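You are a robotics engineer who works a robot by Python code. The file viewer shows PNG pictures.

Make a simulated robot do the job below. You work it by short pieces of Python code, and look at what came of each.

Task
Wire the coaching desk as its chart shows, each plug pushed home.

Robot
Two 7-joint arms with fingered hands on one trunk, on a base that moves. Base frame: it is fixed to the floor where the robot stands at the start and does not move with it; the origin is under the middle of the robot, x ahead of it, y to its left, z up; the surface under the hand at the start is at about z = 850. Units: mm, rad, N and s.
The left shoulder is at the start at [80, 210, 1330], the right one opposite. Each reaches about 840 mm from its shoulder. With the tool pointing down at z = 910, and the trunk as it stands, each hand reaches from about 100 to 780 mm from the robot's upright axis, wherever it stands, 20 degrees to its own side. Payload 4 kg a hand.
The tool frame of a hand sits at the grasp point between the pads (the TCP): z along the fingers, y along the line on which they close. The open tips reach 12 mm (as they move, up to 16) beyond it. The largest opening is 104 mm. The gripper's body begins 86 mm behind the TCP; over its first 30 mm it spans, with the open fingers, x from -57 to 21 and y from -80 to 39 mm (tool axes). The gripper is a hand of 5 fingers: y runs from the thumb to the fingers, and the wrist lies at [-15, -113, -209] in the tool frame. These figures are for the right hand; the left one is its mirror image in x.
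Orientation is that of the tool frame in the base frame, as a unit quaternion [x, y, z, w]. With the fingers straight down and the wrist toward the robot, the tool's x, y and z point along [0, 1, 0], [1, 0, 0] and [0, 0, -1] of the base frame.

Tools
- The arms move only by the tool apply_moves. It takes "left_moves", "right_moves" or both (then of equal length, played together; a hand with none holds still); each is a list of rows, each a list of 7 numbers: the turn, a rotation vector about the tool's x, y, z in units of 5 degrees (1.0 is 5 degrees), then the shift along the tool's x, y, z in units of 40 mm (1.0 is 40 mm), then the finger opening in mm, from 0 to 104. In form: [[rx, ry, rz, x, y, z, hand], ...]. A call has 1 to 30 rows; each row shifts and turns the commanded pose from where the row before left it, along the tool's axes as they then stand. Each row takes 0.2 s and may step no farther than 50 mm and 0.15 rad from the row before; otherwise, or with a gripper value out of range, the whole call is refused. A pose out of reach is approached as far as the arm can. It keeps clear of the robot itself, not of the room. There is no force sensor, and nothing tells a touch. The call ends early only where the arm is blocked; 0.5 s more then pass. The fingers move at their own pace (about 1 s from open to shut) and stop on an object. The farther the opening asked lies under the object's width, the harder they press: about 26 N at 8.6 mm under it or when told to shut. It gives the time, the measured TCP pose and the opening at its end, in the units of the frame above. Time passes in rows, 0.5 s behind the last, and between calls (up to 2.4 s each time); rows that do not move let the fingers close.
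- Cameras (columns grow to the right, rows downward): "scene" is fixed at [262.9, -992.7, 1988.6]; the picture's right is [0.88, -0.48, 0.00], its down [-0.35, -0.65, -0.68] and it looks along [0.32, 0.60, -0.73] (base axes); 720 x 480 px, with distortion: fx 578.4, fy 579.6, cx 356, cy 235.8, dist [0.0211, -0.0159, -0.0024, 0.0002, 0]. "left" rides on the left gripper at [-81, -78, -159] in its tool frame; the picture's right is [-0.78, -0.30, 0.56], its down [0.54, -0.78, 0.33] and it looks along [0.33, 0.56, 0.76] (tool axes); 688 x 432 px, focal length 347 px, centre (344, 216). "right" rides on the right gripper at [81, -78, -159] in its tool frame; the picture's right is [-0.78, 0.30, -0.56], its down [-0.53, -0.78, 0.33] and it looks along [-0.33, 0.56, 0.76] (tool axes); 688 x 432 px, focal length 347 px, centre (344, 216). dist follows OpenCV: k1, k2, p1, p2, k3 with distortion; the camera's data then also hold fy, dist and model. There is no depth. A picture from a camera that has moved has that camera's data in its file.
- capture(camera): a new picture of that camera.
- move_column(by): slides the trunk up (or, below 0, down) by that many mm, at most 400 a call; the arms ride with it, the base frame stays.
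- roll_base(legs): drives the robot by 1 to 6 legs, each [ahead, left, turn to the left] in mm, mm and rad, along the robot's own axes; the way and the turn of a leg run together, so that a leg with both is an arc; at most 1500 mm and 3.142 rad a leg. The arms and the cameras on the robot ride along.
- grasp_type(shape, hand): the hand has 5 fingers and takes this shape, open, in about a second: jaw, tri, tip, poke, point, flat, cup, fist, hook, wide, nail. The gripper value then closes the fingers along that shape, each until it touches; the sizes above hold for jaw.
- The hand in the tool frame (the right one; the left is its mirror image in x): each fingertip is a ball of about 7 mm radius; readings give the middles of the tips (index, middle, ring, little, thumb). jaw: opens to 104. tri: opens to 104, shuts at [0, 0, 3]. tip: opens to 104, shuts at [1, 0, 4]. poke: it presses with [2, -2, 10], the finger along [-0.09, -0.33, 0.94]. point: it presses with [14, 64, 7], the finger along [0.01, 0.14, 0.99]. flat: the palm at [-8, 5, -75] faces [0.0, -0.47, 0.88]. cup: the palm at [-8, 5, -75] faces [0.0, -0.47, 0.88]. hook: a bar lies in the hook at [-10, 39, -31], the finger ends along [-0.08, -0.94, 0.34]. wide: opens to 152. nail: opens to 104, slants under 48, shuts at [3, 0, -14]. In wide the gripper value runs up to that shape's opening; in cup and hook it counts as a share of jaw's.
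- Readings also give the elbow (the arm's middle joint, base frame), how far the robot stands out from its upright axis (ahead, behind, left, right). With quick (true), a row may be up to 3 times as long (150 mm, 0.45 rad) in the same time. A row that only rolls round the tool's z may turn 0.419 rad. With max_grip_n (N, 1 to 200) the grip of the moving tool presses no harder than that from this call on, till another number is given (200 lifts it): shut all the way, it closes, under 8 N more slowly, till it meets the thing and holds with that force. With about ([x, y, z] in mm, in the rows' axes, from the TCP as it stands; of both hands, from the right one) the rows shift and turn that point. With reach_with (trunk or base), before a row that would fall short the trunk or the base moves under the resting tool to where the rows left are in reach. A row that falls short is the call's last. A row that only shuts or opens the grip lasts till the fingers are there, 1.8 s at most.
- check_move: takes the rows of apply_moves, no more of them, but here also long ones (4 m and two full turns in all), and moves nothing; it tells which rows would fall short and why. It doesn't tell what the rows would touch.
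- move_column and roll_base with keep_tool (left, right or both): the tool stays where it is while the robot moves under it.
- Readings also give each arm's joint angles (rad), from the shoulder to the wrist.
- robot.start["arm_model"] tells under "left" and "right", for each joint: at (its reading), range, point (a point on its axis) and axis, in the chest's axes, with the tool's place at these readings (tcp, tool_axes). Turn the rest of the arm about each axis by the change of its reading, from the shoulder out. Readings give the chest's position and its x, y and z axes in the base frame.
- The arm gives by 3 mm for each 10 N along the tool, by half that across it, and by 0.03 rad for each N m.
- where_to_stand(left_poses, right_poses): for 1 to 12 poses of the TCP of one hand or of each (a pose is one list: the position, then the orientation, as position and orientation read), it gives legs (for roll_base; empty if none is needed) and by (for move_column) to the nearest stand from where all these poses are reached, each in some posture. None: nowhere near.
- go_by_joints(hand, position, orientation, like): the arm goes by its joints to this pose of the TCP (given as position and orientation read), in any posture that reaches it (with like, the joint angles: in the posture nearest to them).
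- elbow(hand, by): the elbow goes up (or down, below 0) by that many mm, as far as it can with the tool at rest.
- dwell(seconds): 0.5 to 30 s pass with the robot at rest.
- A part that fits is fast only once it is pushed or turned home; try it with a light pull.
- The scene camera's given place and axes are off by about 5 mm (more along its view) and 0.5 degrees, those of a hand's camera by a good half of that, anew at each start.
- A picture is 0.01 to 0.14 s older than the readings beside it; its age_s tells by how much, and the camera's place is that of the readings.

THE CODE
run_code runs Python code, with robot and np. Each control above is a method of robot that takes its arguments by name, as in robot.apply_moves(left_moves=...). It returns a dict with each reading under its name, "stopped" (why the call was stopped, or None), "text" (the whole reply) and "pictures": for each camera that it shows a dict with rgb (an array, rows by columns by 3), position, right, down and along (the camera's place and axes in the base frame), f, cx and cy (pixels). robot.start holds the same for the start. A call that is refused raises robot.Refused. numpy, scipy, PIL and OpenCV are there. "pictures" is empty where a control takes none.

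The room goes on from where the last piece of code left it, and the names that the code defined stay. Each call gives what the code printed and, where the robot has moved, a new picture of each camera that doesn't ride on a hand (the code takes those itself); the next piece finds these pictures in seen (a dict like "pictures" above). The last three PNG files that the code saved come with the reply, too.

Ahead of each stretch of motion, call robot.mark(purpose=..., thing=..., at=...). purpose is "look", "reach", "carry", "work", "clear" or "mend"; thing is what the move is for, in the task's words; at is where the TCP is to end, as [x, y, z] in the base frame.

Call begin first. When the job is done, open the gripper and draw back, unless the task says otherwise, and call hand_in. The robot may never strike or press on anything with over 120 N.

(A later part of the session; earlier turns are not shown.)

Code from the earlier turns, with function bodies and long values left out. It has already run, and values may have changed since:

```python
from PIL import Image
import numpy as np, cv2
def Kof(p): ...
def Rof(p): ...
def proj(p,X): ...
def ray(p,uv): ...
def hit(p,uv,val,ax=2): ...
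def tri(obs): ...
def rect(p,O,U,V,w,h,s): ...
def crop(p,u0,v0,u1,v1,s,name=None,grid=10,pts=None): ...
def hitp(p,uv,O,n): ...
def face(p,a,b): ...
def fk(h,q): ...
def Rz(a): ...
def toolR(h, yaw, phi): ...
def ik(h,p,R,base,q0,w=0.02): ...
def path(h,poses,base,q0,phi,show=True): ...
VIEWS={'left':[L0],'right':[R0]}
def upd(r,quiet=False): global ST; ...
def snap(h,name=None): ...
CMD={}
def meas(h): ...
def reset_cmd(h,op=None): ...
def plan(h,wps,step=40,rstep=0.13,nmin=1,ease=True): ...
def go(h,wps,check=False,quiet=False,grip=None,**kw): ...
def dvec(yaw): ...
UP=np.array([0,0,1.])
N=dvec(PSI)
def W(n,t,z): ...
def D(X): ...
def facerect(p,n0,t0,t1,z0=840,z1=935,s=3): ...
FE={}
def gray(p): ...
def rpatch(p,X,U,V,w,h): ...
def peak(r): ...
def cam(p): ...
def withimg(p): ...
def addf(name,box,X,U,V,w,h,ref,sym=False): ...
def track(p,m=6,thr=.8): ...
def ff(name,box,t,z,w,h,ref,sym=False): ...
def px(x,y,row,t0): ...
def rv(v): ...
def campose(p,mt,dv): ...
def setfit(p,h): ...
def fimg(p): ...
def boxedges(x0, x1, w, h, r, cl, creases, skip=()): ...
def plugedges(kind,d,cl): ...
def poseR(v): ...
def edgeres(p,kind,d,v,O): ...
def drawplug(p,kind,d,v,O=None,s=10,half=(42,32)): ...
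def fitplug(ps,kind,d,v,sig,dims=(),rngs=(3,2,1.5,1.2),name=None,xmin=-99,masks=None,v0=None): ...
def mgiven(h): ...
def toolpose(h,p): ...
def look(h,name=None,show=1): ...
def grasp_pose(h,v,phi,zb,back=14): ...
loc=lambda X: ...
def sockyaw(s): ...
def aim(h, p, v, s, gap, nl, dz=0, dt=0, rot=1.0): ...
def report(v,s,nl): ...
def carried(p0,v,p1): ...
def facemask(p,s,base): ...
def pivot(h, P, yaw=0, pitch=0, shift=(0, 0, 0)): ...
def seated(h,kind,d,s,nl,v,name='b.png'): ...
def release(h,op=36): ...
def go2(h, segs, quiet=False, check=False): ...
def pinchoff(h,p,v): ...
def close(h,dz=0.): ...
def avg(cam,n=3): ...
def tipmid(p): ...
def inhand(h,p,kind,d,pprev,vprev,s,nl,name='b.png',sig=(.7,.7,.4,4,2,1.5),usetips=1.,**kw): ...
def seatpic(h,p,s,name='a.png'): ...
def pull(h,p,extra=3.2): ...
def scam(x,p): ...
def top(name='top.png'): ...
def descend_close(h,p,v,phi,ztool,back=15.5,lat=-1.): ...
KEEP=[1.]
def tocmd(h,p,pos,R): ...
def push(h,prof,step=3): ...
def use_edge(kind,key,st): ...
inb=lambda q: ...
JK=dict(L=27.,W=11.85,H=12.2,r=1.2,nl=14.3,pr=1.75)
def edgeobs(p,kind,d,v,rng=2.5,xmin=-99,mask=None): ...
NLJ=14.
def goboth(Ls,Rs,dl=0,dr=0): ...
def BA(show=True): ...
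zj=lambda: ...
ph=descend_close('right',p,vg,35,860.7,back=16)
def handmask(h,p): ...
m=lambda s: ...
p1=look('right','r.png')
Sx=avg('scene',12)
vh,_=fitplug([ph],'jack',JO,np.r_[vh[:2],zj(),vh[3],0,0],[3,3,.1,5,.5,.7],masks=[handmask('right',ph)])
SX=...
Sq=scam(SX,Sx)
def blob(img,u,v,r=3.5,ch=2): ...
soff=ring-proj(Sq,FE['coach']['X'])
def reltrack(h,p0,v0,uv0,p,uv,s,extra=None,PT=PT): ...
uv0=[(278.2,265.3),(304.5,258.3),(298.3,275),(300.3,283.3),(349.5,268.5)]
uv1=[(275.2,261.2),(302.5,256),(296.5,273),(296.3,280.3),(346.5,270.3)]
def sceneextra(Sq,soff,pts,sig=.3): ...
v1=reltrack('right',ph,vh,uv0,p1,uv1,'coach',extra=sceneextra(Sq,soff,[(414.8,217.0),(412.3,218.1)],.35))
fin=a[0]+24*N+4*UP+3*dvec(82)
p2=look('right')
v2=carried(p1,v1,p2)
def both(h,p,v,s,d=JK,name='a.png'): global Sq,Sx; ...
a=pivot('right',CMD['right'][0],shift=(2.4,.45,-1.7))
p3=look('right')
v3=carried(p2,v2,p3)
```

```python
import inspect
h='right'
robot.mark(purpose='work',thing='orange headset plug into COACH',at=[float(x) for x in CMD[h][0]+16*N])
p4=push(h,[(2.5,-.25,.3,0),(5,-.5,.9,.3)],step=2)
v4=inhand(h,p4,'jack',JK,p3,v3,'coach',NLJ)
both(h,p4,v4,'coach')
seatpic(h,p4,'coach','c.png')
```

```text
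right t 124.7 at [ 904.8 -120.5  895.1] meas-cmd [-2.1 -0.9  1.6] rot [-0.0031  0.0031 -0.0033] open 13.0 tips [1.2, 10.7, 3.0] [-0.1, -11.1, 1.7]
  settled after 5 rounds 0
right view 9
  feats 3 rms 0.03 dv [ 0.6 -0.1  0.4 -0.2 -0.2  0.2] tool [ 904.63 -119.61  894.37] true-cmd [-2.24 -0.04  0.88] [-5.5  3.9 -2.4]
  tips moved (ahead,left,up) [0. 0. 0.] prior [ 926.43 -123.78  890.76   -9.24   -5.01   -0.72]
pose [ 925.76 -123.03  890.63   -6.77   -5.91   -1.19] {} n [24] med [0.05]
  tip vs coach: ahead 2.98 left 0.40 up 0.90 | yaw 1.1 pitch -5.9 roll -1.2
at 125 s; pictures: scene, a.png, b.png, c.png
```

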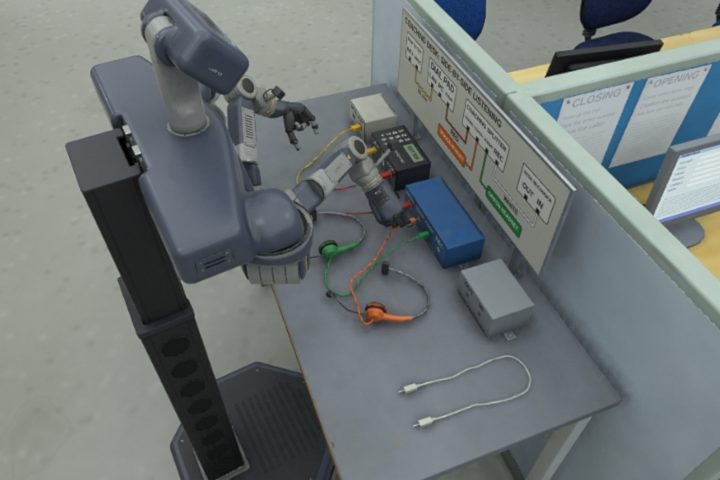

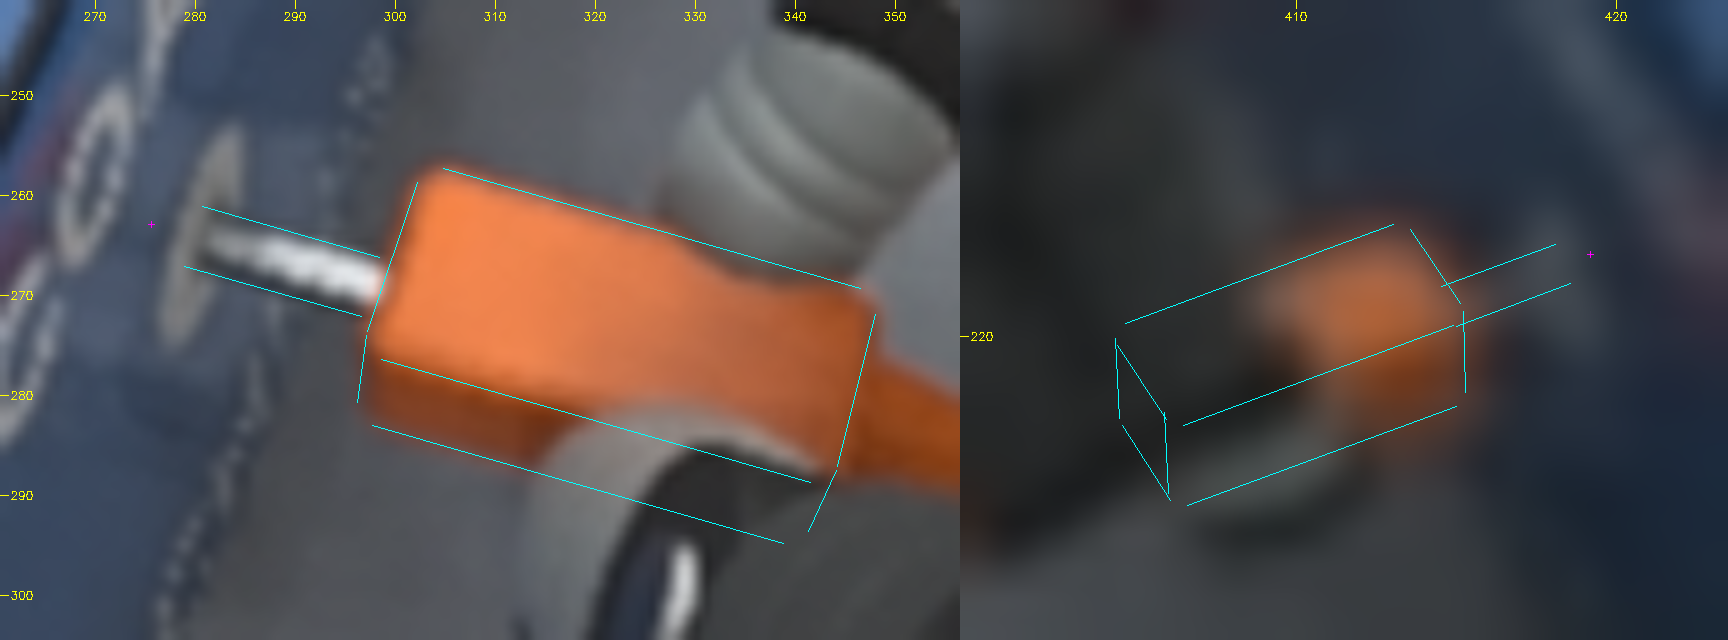

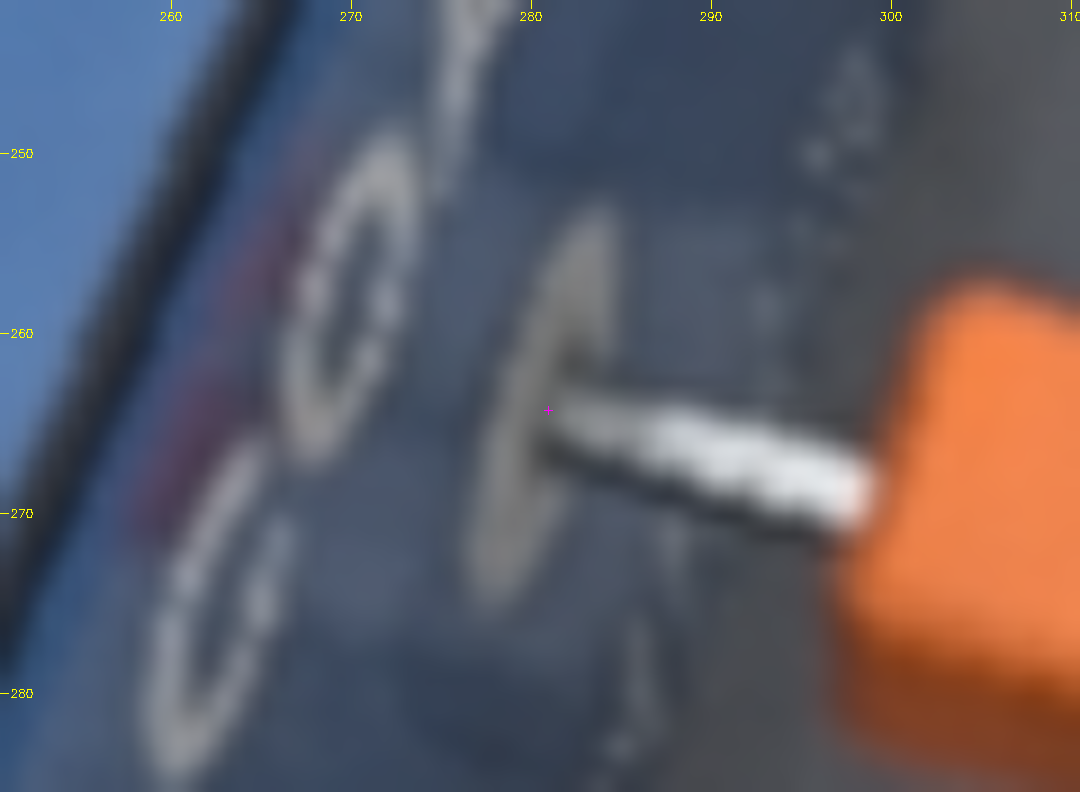

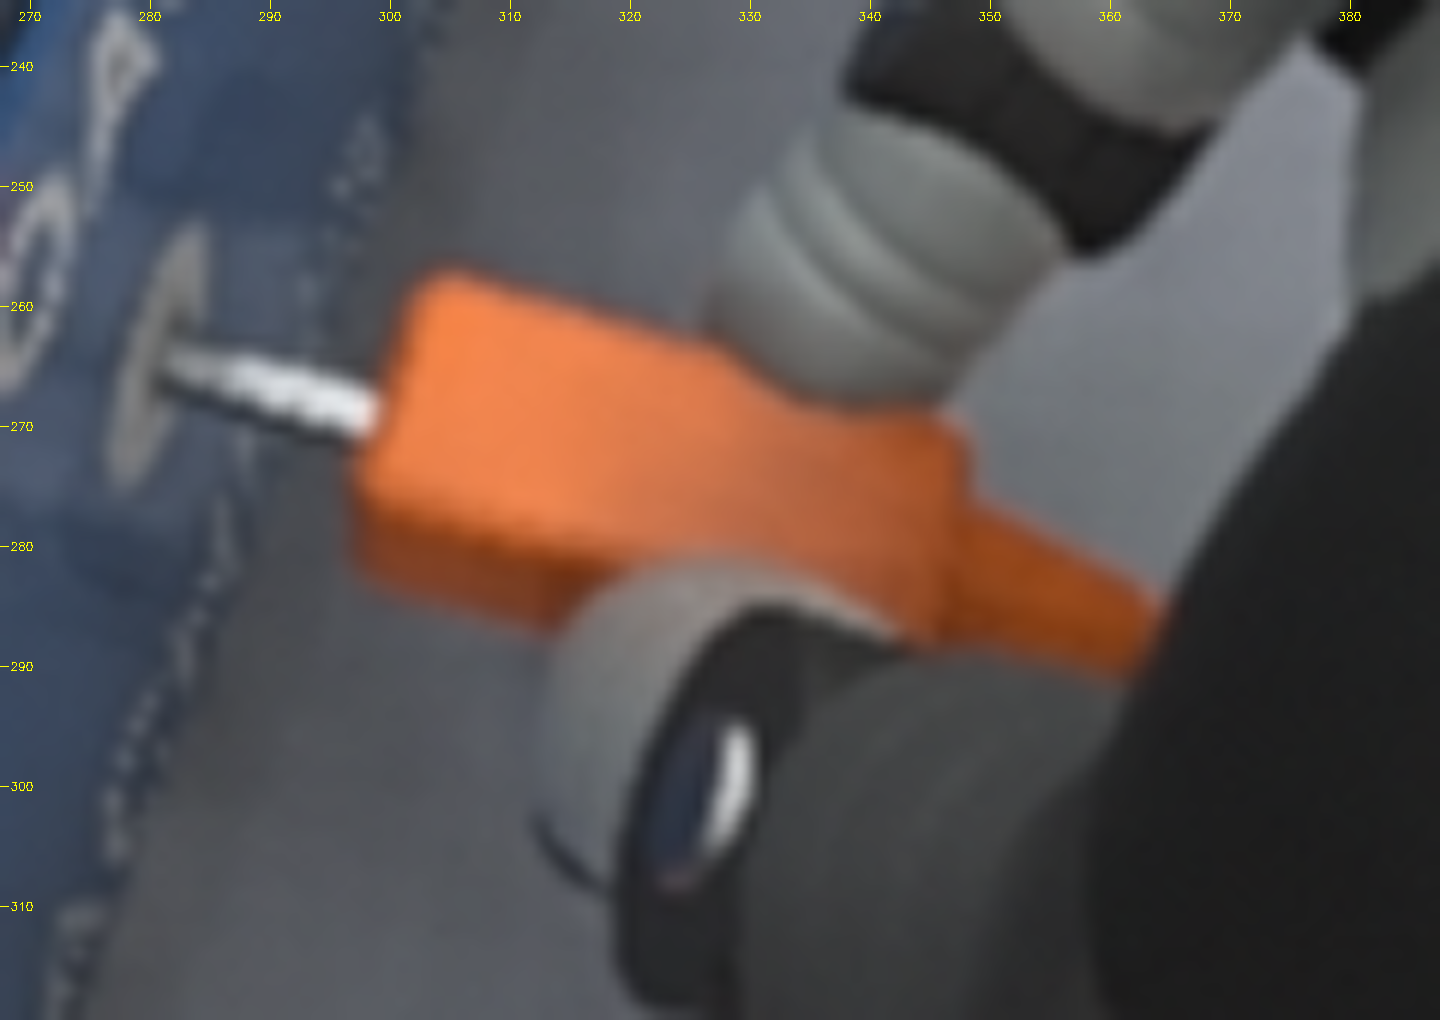

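```python
p5=push(h,[(3,-.8,1.8,.7),(8,-1.9,1.8,2.)],step=3)
v5=inhand(h,p5,'jack',JK,p4,v4,'coach',NLJ)
both(h,p5,v5,'coach')
seatpic(h,p5,'coach','c.png')
```

```text
right t 125.5 at [ 909.6 -115.9  894.1] meas-cmd [-5.5  2.9 -1.2] rot [-0.0019  0.0083  0.0004] open 11.4 tips [1.2, 10.7, 3.0] [0.2, -9.1, 1.8]
right view 10
  feats 2 rms 0.01 dv [-0.  -0.9  0.   0.1 -0.  -0.2] tool [ 910.17 -117.35  895.71] true-cmd [-4.89  1.44  0.42] [-0.8  8.6  2.4]
  tips moved (ahead,left,up) [ 0.07 -1.01  0.04] prior [ 931.18 -122.48  891.98   -8.51   -5.61   -0.96]
pose [ 930.25 -122.59  892.01   -8.99   -6.04   -0.38] {} n [23] med [0.06]
  tip vs coach: ahead 7.36 left 0.87 up 2.36 | yaw -1.1 pitch -6.0 roll -0.4
at 126 s; pictures: scene, a.png, b.png, c.png
```

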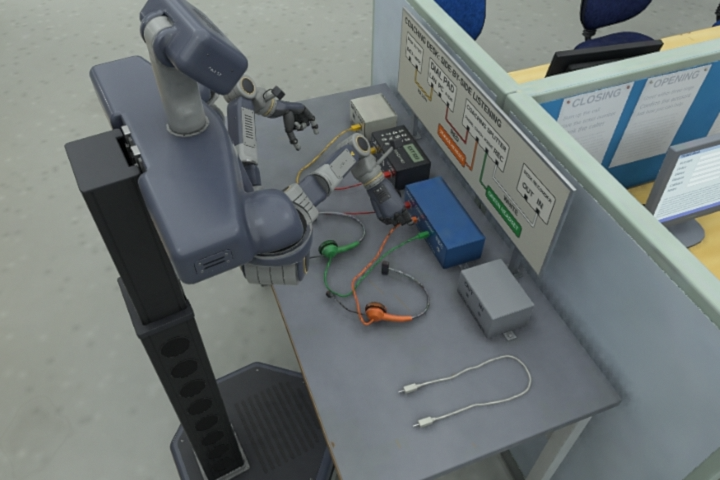

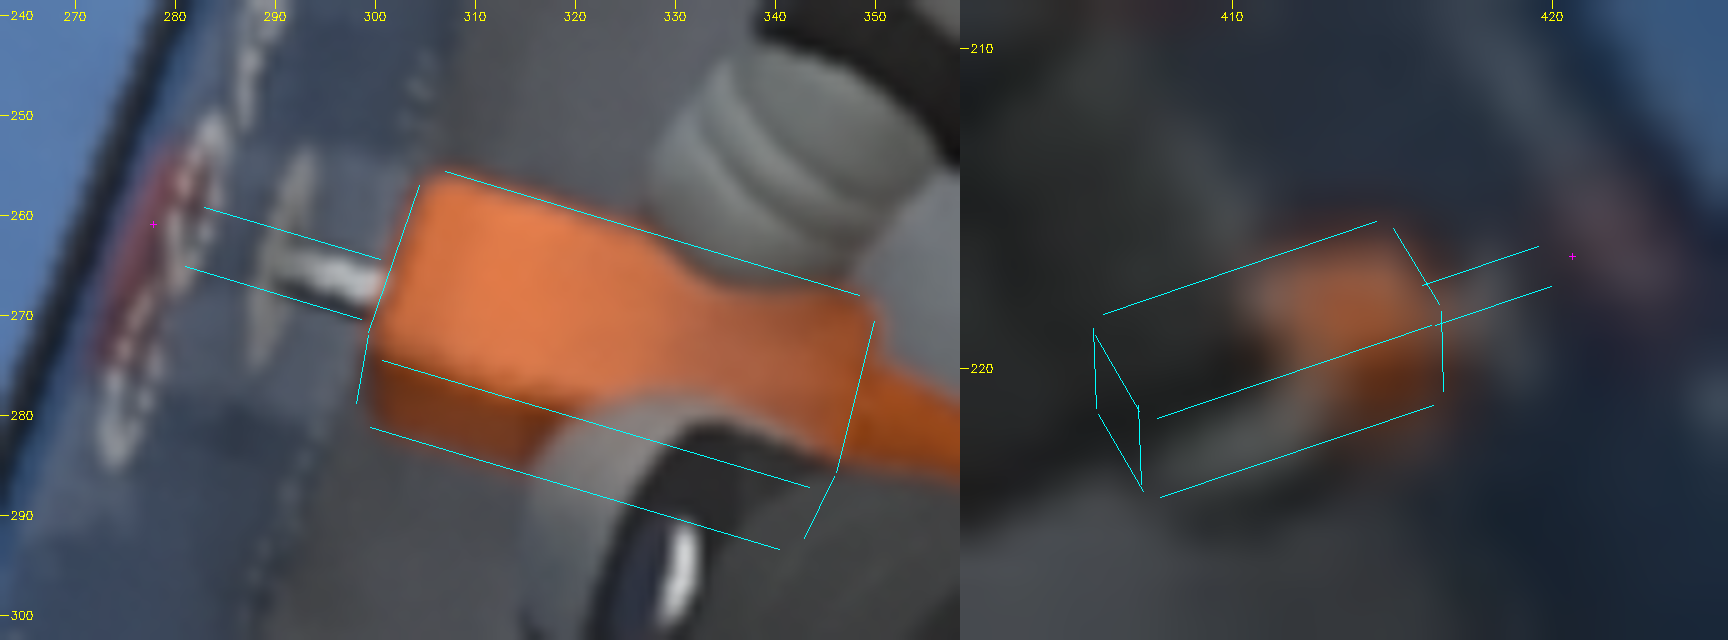

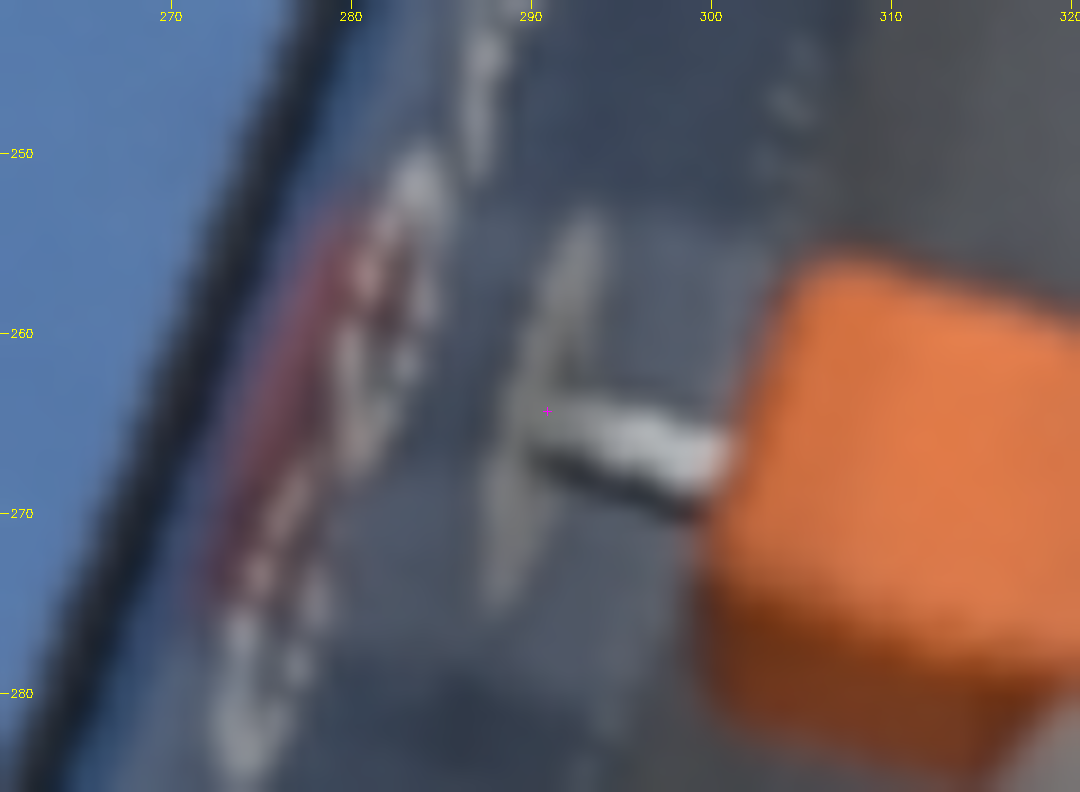

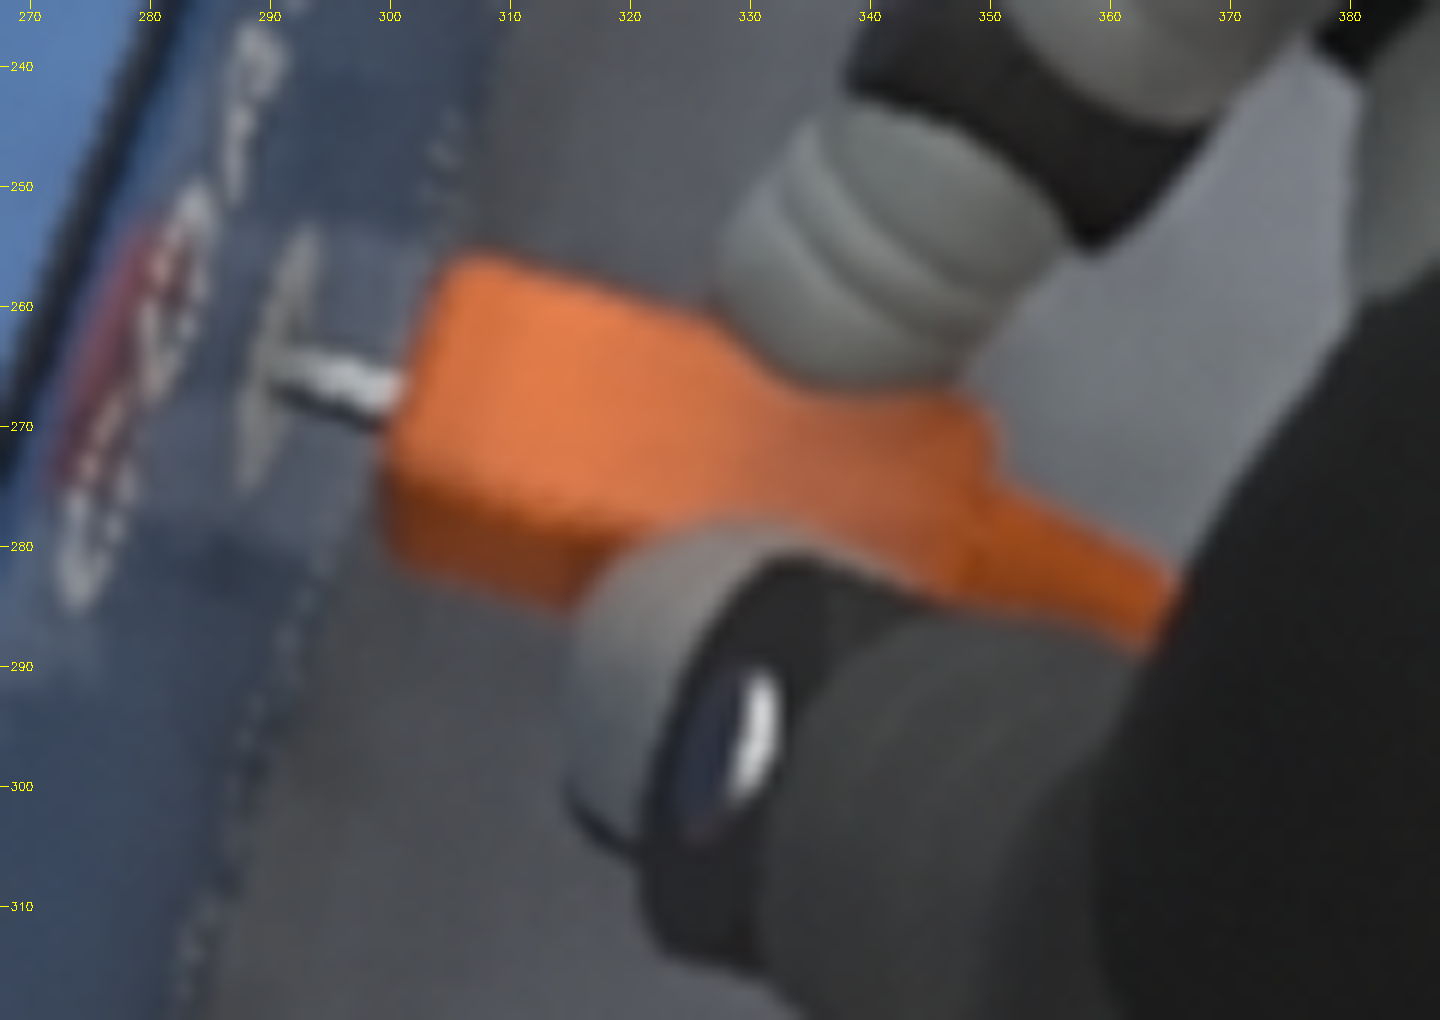

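```python
p6=push(h,[(4,-.7,-.2,1.),(9,-1.1,-.6,1.3)],step=3)
v6=inhand(h,p6,'jack',JK,p5,v5,'coach',NLJ)
seatpic(h,p6,'coach','c.png')
```

```text
right t 126.9 at [ 915.6 -117.   895. ] meas-cmd [-8.5  1.9  0.3] rot [-0.0062  0.0083 -0.0053] open 10.8 tips [1.2, 11.6, 3.1] [-2.1, -8.2, 0.8]
right view 11
  feats 1 rms 0.00 dv [ 0.4  0.1  0.  -0.   0.  -0.1] tool [ 914.9  -117.68  896.01] true-cmd [-9.22  1.25  1.32] [-7.3  8.8 -4.7]
  tips moved (ahead,left,up) [-1.31 -0.76 -0.21] prior [ 933.46 -124.11  892.13  -10.64   -6.09   -0.76]
pose [ 932.53 -123.38  891.97   -8.18   -6.09   -1.81] {} n [23] med [0.05]
  tip vs coach: ahead 9.77 left 0.60 up 2.30 | yaw -0.3 pitch -6.1 roll -1.8
at 127 s; pictures: scene, b.png, c.png
```

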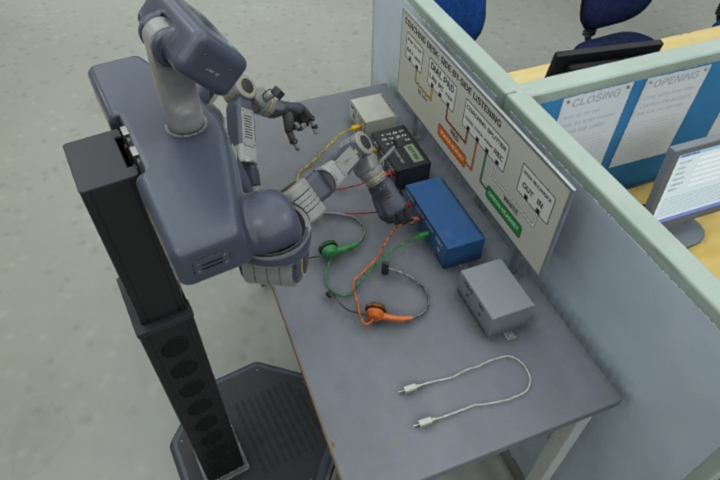

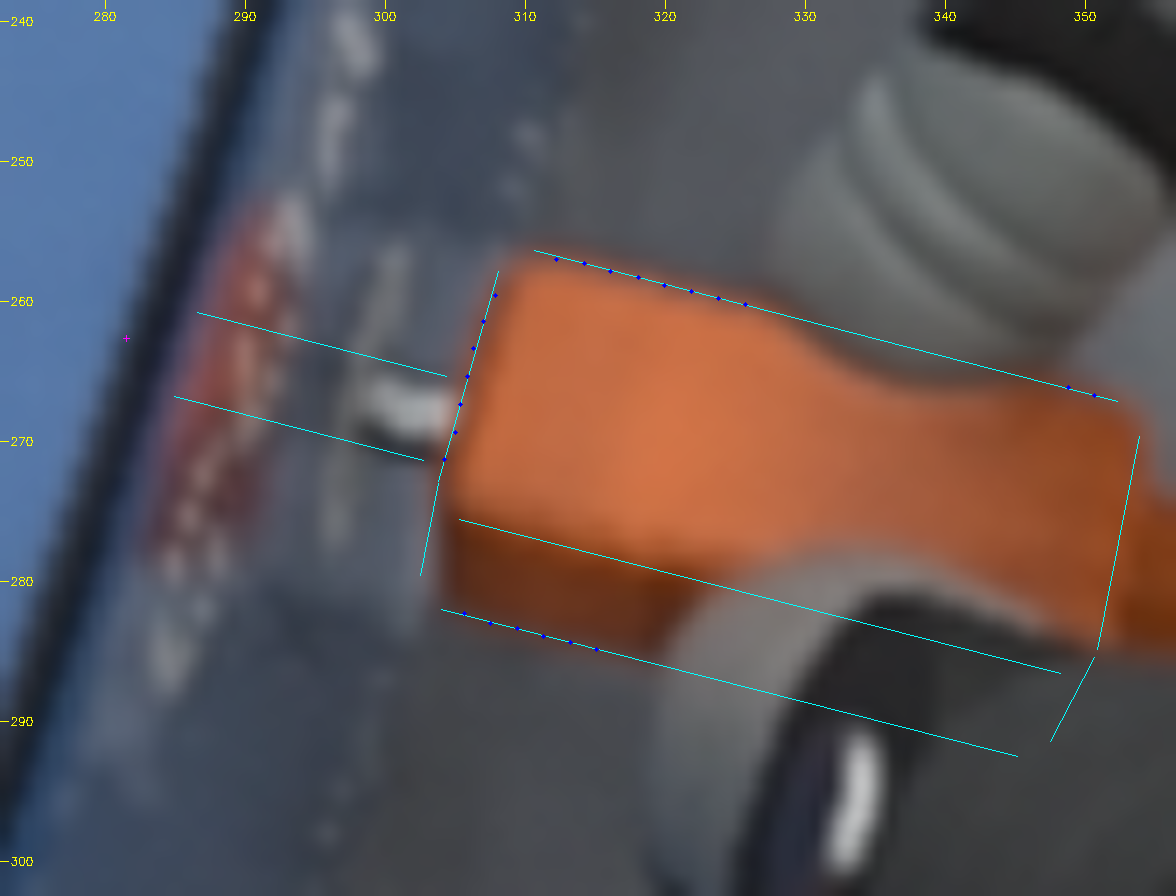

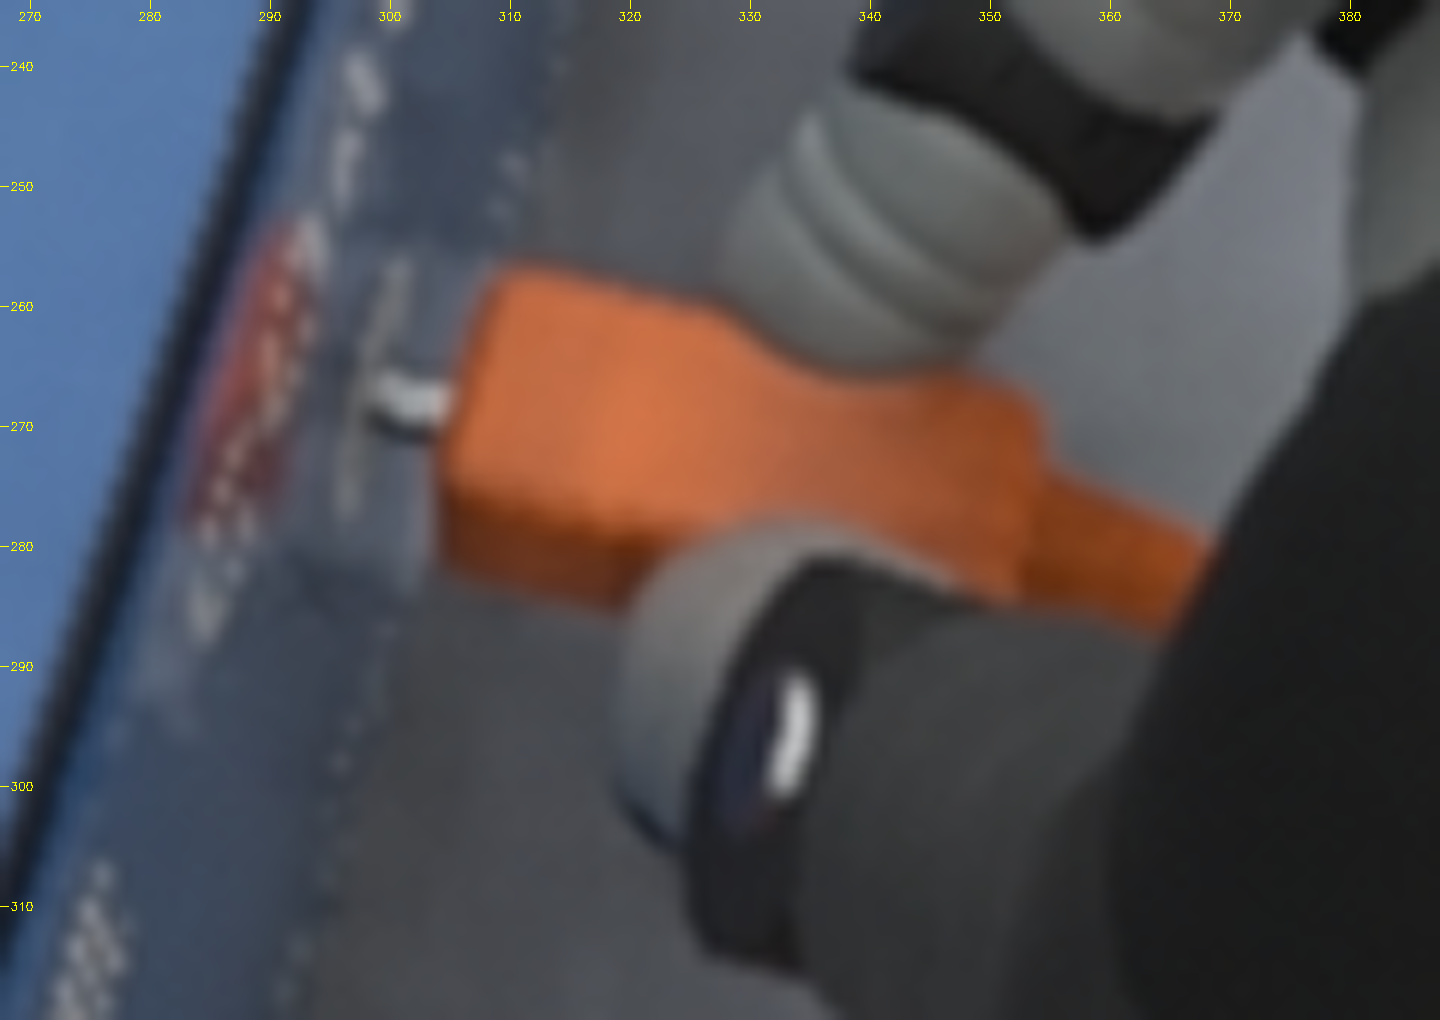

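```python
print(FE['coach']['X'],FE['agent']['X'],sockyaw(''),sockyaw('coach'))
B=Rz(sockyaw(''))
for i,p in enumerate(VIEWS['right']):
    tp,tR=toolpose(h,p)
    s='agent' if i<6 else 'coach'
    pin=tp+tR@tipmid(p)
    print(i,'tool',tp.round(1),'tipmid rel',s,(B.T@(pin-FE[s]['X'])).round(2),'true-cmd',(B.T@(tp-p['cmd'][0])).round(2) if 'cmd' in p else None,len(p['obs']))
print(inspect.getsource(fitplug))
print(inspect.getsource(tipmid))
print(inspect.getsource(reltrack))
```

```text
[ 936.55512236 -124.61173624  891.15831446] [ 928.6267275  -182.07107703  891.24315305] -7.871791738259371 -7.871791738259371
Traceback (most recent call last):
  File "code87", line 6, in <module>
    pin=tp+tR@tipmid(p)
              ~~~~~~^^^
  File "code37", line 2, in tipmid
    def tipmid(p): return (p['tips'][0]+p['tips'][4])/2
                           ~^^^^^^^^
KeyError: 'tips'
at 127 s; pictures: none, as the robot has not moved
```

```python
for i,p in enumerate(VIEWS['right']):
    if 'tips' not in p: continue
    tp,tR=toolpose(h,p)
    pin=tp+tR@tipmid(p)
    s='agent' if tp[1]<-150 else 'coach'
    print(i,'tool',tp.round(1),'tipmid rel',s,(B.T@(pin-FE[s]['X'])).round(2),'true-cmd',(B.T@(tp-p['cmd'][0])).round(2) if 'cmd' in p else None,len(p['obs']),p['tips'][0],p['tips'][4])
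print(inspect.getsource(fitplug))
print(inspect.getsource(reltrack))
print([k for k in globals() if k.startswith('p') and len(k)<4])
```

```text
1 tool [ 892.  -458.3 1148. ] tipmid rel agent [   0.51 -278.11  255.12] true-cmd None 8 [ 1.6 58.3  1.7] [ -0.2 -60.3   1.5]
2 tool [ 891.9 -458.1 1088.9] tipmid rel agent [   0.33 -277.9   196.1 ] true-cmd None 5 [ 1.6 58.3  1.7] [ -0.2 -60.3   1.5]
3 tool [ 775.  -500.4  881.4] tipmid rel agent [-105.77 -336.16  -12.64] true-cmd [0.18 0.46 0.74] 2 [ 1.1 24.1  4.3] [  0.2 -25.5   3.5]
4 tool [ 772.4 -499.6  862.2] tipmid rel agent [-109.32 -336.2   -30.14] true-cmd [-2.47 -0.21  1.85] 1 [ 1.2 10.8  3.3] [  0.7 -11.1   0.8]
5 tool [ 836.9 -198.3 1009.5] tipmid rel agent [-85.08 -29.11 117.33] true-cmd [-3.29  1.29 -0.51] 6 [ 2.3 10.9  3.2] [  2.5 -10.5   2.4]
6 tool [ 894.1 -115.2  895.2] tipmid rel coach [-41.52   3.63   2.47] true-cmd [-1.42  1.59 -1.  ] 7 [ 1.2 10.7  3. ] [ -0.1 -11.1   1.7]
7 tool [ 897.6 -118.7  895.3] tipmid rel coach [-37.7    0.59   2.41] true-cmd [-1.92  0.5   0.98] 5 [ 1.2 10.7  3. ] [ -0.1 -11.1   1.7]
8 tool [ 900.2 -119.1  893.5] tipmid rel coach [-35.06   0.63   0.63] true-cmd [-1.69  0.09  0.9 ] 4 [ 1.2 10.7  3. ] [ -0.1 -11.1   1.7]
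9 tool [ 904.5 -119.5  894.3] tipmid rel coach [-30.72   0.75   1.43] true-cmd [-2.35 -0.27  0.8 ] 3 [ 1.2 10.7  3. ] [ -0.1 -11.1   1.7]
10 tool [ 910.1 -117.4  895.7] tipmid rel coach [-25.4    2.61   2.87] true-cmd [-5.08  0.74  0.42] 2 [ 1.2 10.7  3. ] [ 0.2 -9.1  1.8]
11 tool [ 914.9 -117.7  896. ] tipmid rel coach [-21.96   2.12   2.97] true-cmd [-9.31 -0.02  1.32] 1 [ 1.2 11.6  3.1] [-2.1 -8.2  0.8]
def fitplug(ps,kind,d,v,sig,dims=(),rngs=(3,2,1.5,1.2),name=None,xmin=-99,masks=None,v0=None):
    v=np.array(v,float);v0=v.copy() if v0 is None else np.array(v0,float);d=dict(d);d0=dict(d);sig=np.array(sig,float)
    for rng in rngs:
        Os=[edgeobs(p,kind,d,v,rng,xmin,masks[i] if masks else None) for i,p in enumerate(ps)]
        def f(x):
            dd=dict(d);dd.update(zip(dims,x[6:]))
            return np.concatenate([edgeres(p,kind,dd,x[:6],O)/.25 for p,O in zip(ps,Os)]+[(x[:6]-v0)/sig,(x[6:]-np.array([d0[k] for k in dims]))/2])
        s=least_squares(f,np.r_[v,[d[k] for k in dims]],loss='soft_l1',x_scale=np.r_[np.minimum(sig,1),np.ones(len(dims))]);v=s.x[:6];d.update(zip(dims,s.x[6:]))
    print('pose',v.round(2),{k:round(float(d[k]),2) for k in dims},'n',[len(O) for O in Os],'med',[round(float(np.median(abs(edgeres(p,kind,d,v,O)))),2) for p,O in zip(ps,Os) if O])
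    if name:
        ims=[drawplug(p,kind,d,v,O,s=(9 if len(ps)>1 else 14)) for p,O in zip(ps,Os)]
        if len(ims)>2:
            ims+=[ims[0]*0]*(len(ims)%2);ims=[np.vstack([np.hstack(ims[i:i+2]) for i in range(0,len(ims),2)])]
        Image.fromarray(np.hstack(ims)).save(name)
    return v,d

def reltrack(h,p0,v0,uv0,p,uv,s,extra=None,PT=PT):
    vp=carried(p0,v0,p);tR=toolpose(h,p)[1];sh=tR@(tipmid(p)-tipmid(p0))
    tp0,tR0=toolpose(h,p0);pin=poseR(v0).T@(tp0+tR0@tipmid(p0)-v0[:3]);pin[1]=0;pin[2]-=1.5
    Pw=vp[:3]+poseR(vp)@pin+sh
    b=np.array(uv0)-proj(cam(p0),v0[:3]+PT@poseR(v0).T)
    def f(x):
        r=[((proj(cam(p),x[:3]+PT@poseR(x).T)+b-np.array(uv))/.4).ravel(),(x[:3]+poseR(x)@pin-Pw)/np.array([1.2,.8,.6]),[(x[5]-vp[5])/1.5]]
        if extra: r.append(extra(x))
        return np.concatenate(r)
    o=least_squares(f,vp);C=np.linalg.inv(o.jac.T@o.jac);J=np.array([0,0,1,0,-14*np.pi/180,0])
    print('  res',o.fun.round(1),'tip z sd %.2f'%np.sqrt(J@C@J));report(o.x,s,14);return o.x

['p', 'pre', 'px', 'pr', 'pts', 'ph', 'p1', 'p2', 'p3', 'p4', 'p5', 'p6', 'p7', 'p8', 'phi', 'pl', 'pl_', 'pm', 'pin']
at 127 s; pictures: none, as the robot has not moved
```

```python
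p7=push(h,[(0.5,.8,.3,-.4),(2,1.4,.4,-.7)],step=1.2)
v6b=v6.copy();v6b[4]=-2
v7=inhand(h,p7,'jack',JK,p6,v6b,'coach',NLJ)
seatpic(h,p7,'coach','c.png')
def tiprel(p,s):
    tp,tR=toolpose(h,p);pin=tp+tR@tipmid(p)
    print('tipmid rel',s,(B.T@(pin-FE[s]['X'])).round(2),'true-cmd',(B.T@(tp-p['cmd'][0])).round(2))
tiprel(p7,'coach')
```

```text
right t 127.8 at [ 918.4 -118.9  896.4] meas-cmd [-7.5  1.7  1.3] rot [-0.0018  0.0039 -0.0056] open 10.8 tips [1.2, 11.6, 3.1] [-2.1, -8.2, 0.8]
  settled after 1 rounds 0
right view 12
  feats 1 rms 0.00 dv [-0.2  0.1 -0.  -0.  -0.   0.1] tool [ 918.86 -119.16  896.3 ] true-cmd [-7.05  1.43  1.21] [-1.9  5.5 -3.4]
  tips moved (ahead,left,up) [0. 0. 0.] prior [ 936.58 -124.59  892.32   -7.41   -2.13   -1.48]
pose [ 936.52 -124.04  892.31   -7.26   -3.16   -0.48] {} n [23] med [0.06]
  tip vs coach: ahead 13.85 left 0.72 up 1.93 | yaw 0.6 pitch -3.2 roll -0.5
tipmid rel coach [-17.81   1.22   3.26] true-cmd [-7.18  0.45  1.21]
at 128 s; pictures: scene, b.png, c.png
```

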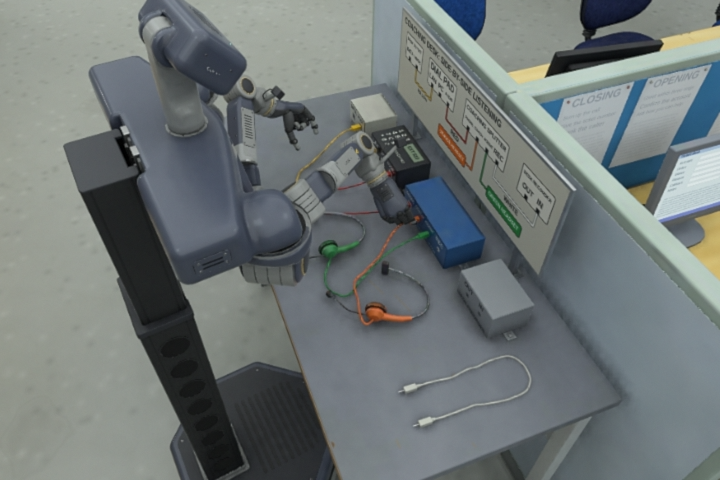

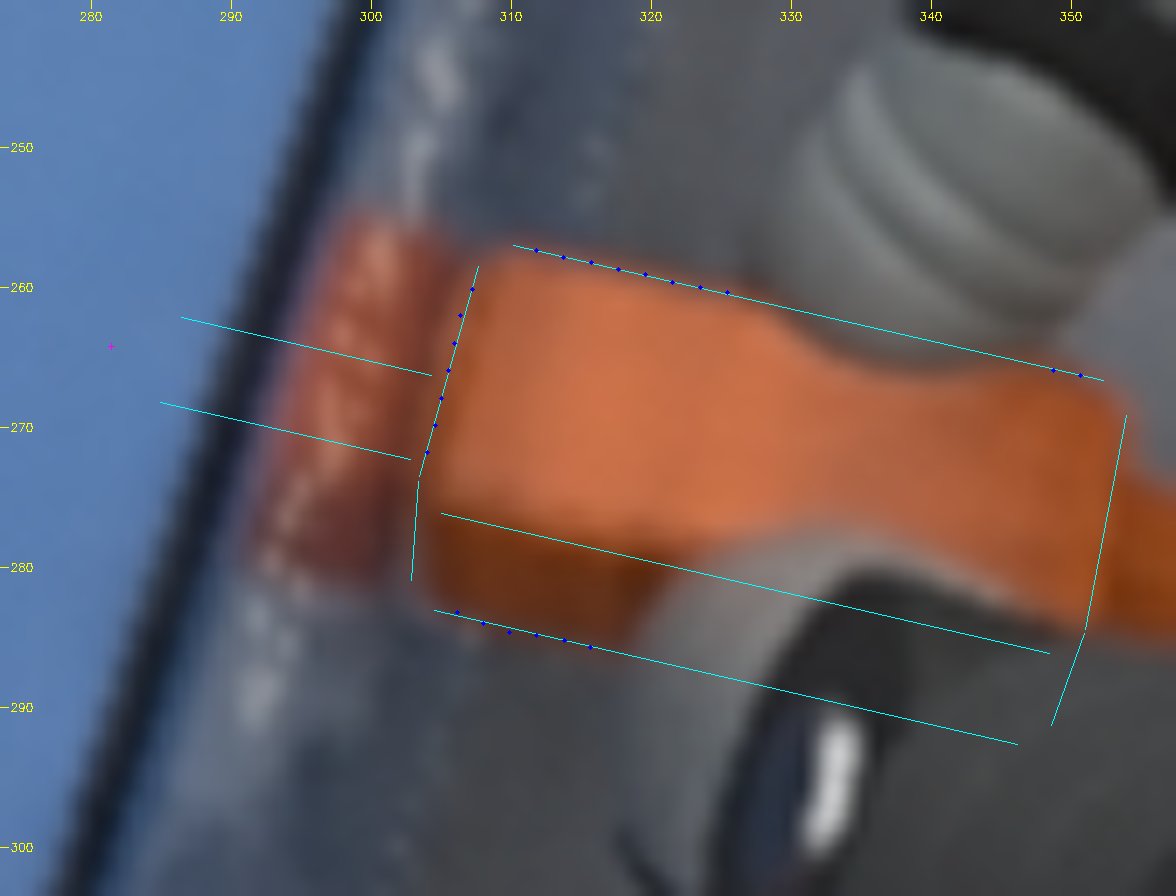

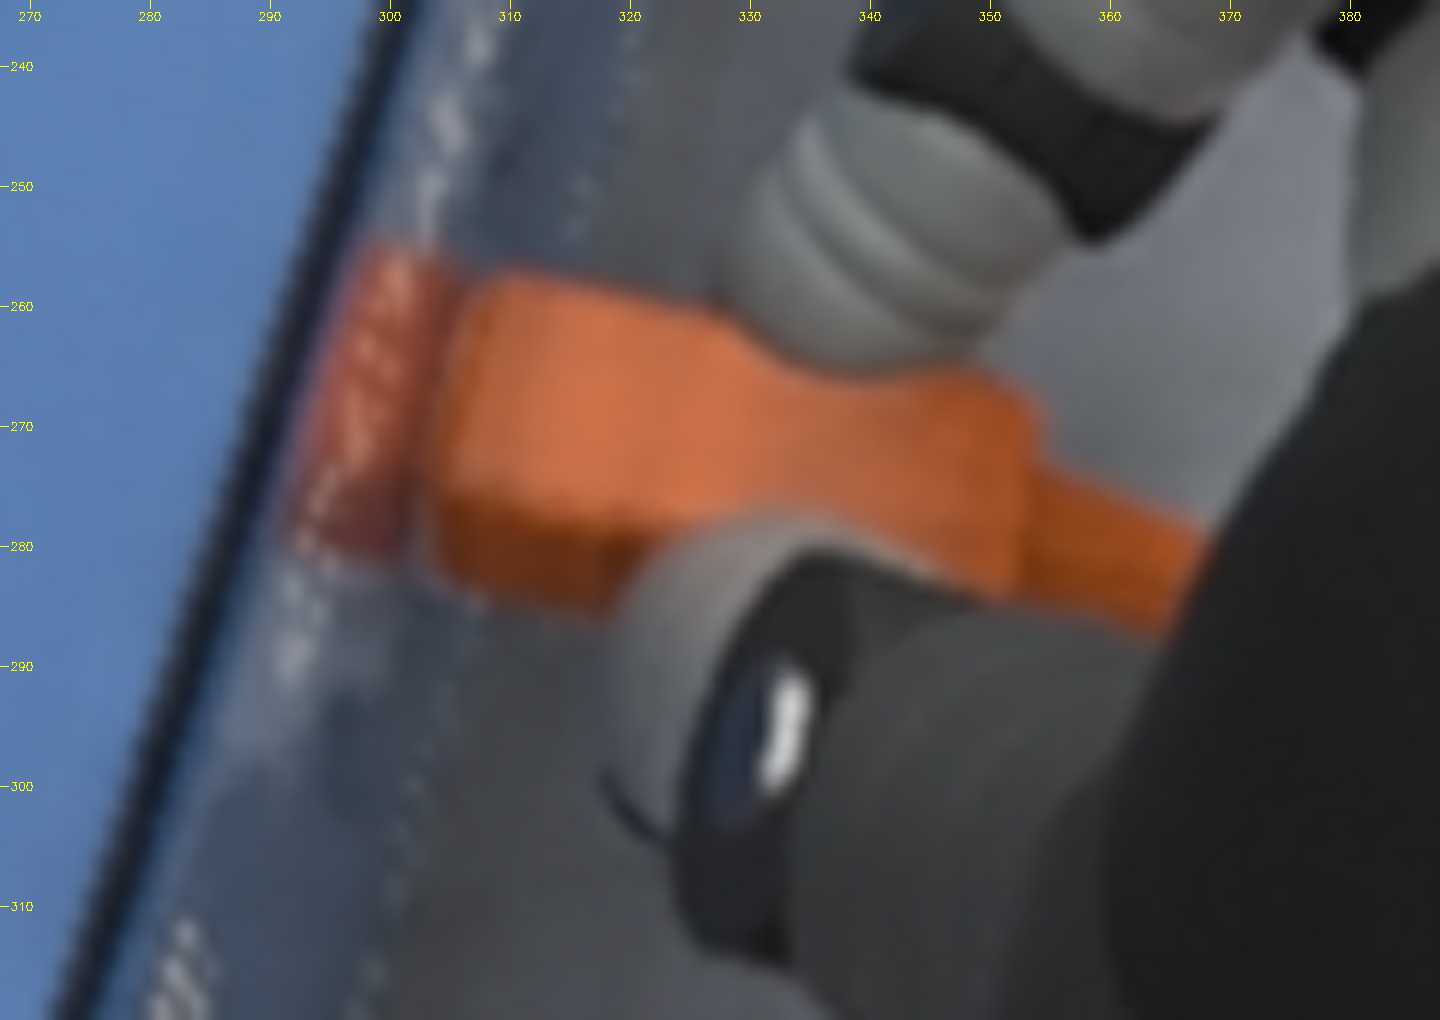

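```python
p8=push(h,[(2,0,0,0)],step=2)
v8=inhand(h,p8,'jack',JK,p7,v7,'coach',NLJ,name=None);tiprel(p8,'coach')
seatpic(h,p8,'coach','a.png')
p9=pull(h,p8,extra=2.6)
v9=inhand(h,p9,'jack',JK,p8,v8,'coach',NLJ,name=None);tiprel(p9,'coach')
seatpic(h,p9,'coach','b.png')
```

```text
right t 128.5 at [ 918.5 -118.9  896.5] meas-cmd [-9.4  2.   1.4] rot [-0.0035  0.006  -0.0062] open 10.8 tips [1.2, 11.6, 3.1] [-2.1, -8.2, 0.8]
right view 13
  feats 1 rms 0.00 dv [-0.2  0.1 -0.  -0.  -0.   0.1] tool [ 919.01 -119.18  896.44] true-cmd [-8.88  1.69  1.34] [-2.5  6.2 -3.5]
  tips moved (ahead,left,up) [0. 0. 0.] prior [ 936.67 -124.04  892.45   -7.25   -3.13   -0.52]
pose [ 936.52 -124.    892.45   -7.11   -3.03   -0.4 ] {} n [23] med [0.06]
  tip vs coach: ahead 13.85 left 0.80 up 2.02 | yaw 0.8 pitch -3.0 roll -0.4
tipmid rel coach [-17.66   1.23   3.38] true-cmd [-9.03  0.46  1.34]
right t 129.5 at [ 916.7 -117.7  895.6] meas-cmd [ 0.3  1.2 -0.6] rot [-0.0022 -0.0024  0.0006] open 10.8 tips [1.2, 11.6, 3.1] [0.4, -8.7, 1.9]
right view 14
  feats 1 rms 0.01 dv [-0.6 -0.4  0.   0.  -0.   0.1] tool [ 916.92 -118.85  895.05] true-cmd [ 0.49  0.02 -1.12] [-1.8 -0.2 -0.1]
  tips moved (ahead,left,up) [1.37 0.12 0.2 ] prior [ 935.8  -123.72  891.4    -6.92   -3.38   -0.31]
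pose [ 936.53 -124.06  891.48   -8.64   -3.06   -0.12] {} n [22] med [0.09]
  tip vs coach: ahead 13.84 left 0.36 up 1.11 | yaw -0.8 pitch -3.1 roll -0.1
tipmid rel coach [-18.43   1.38   2.25] true-cmd [ 0.48  0.09 -1.12]
at 130 s; pictures: scene, a.png, b.png
```

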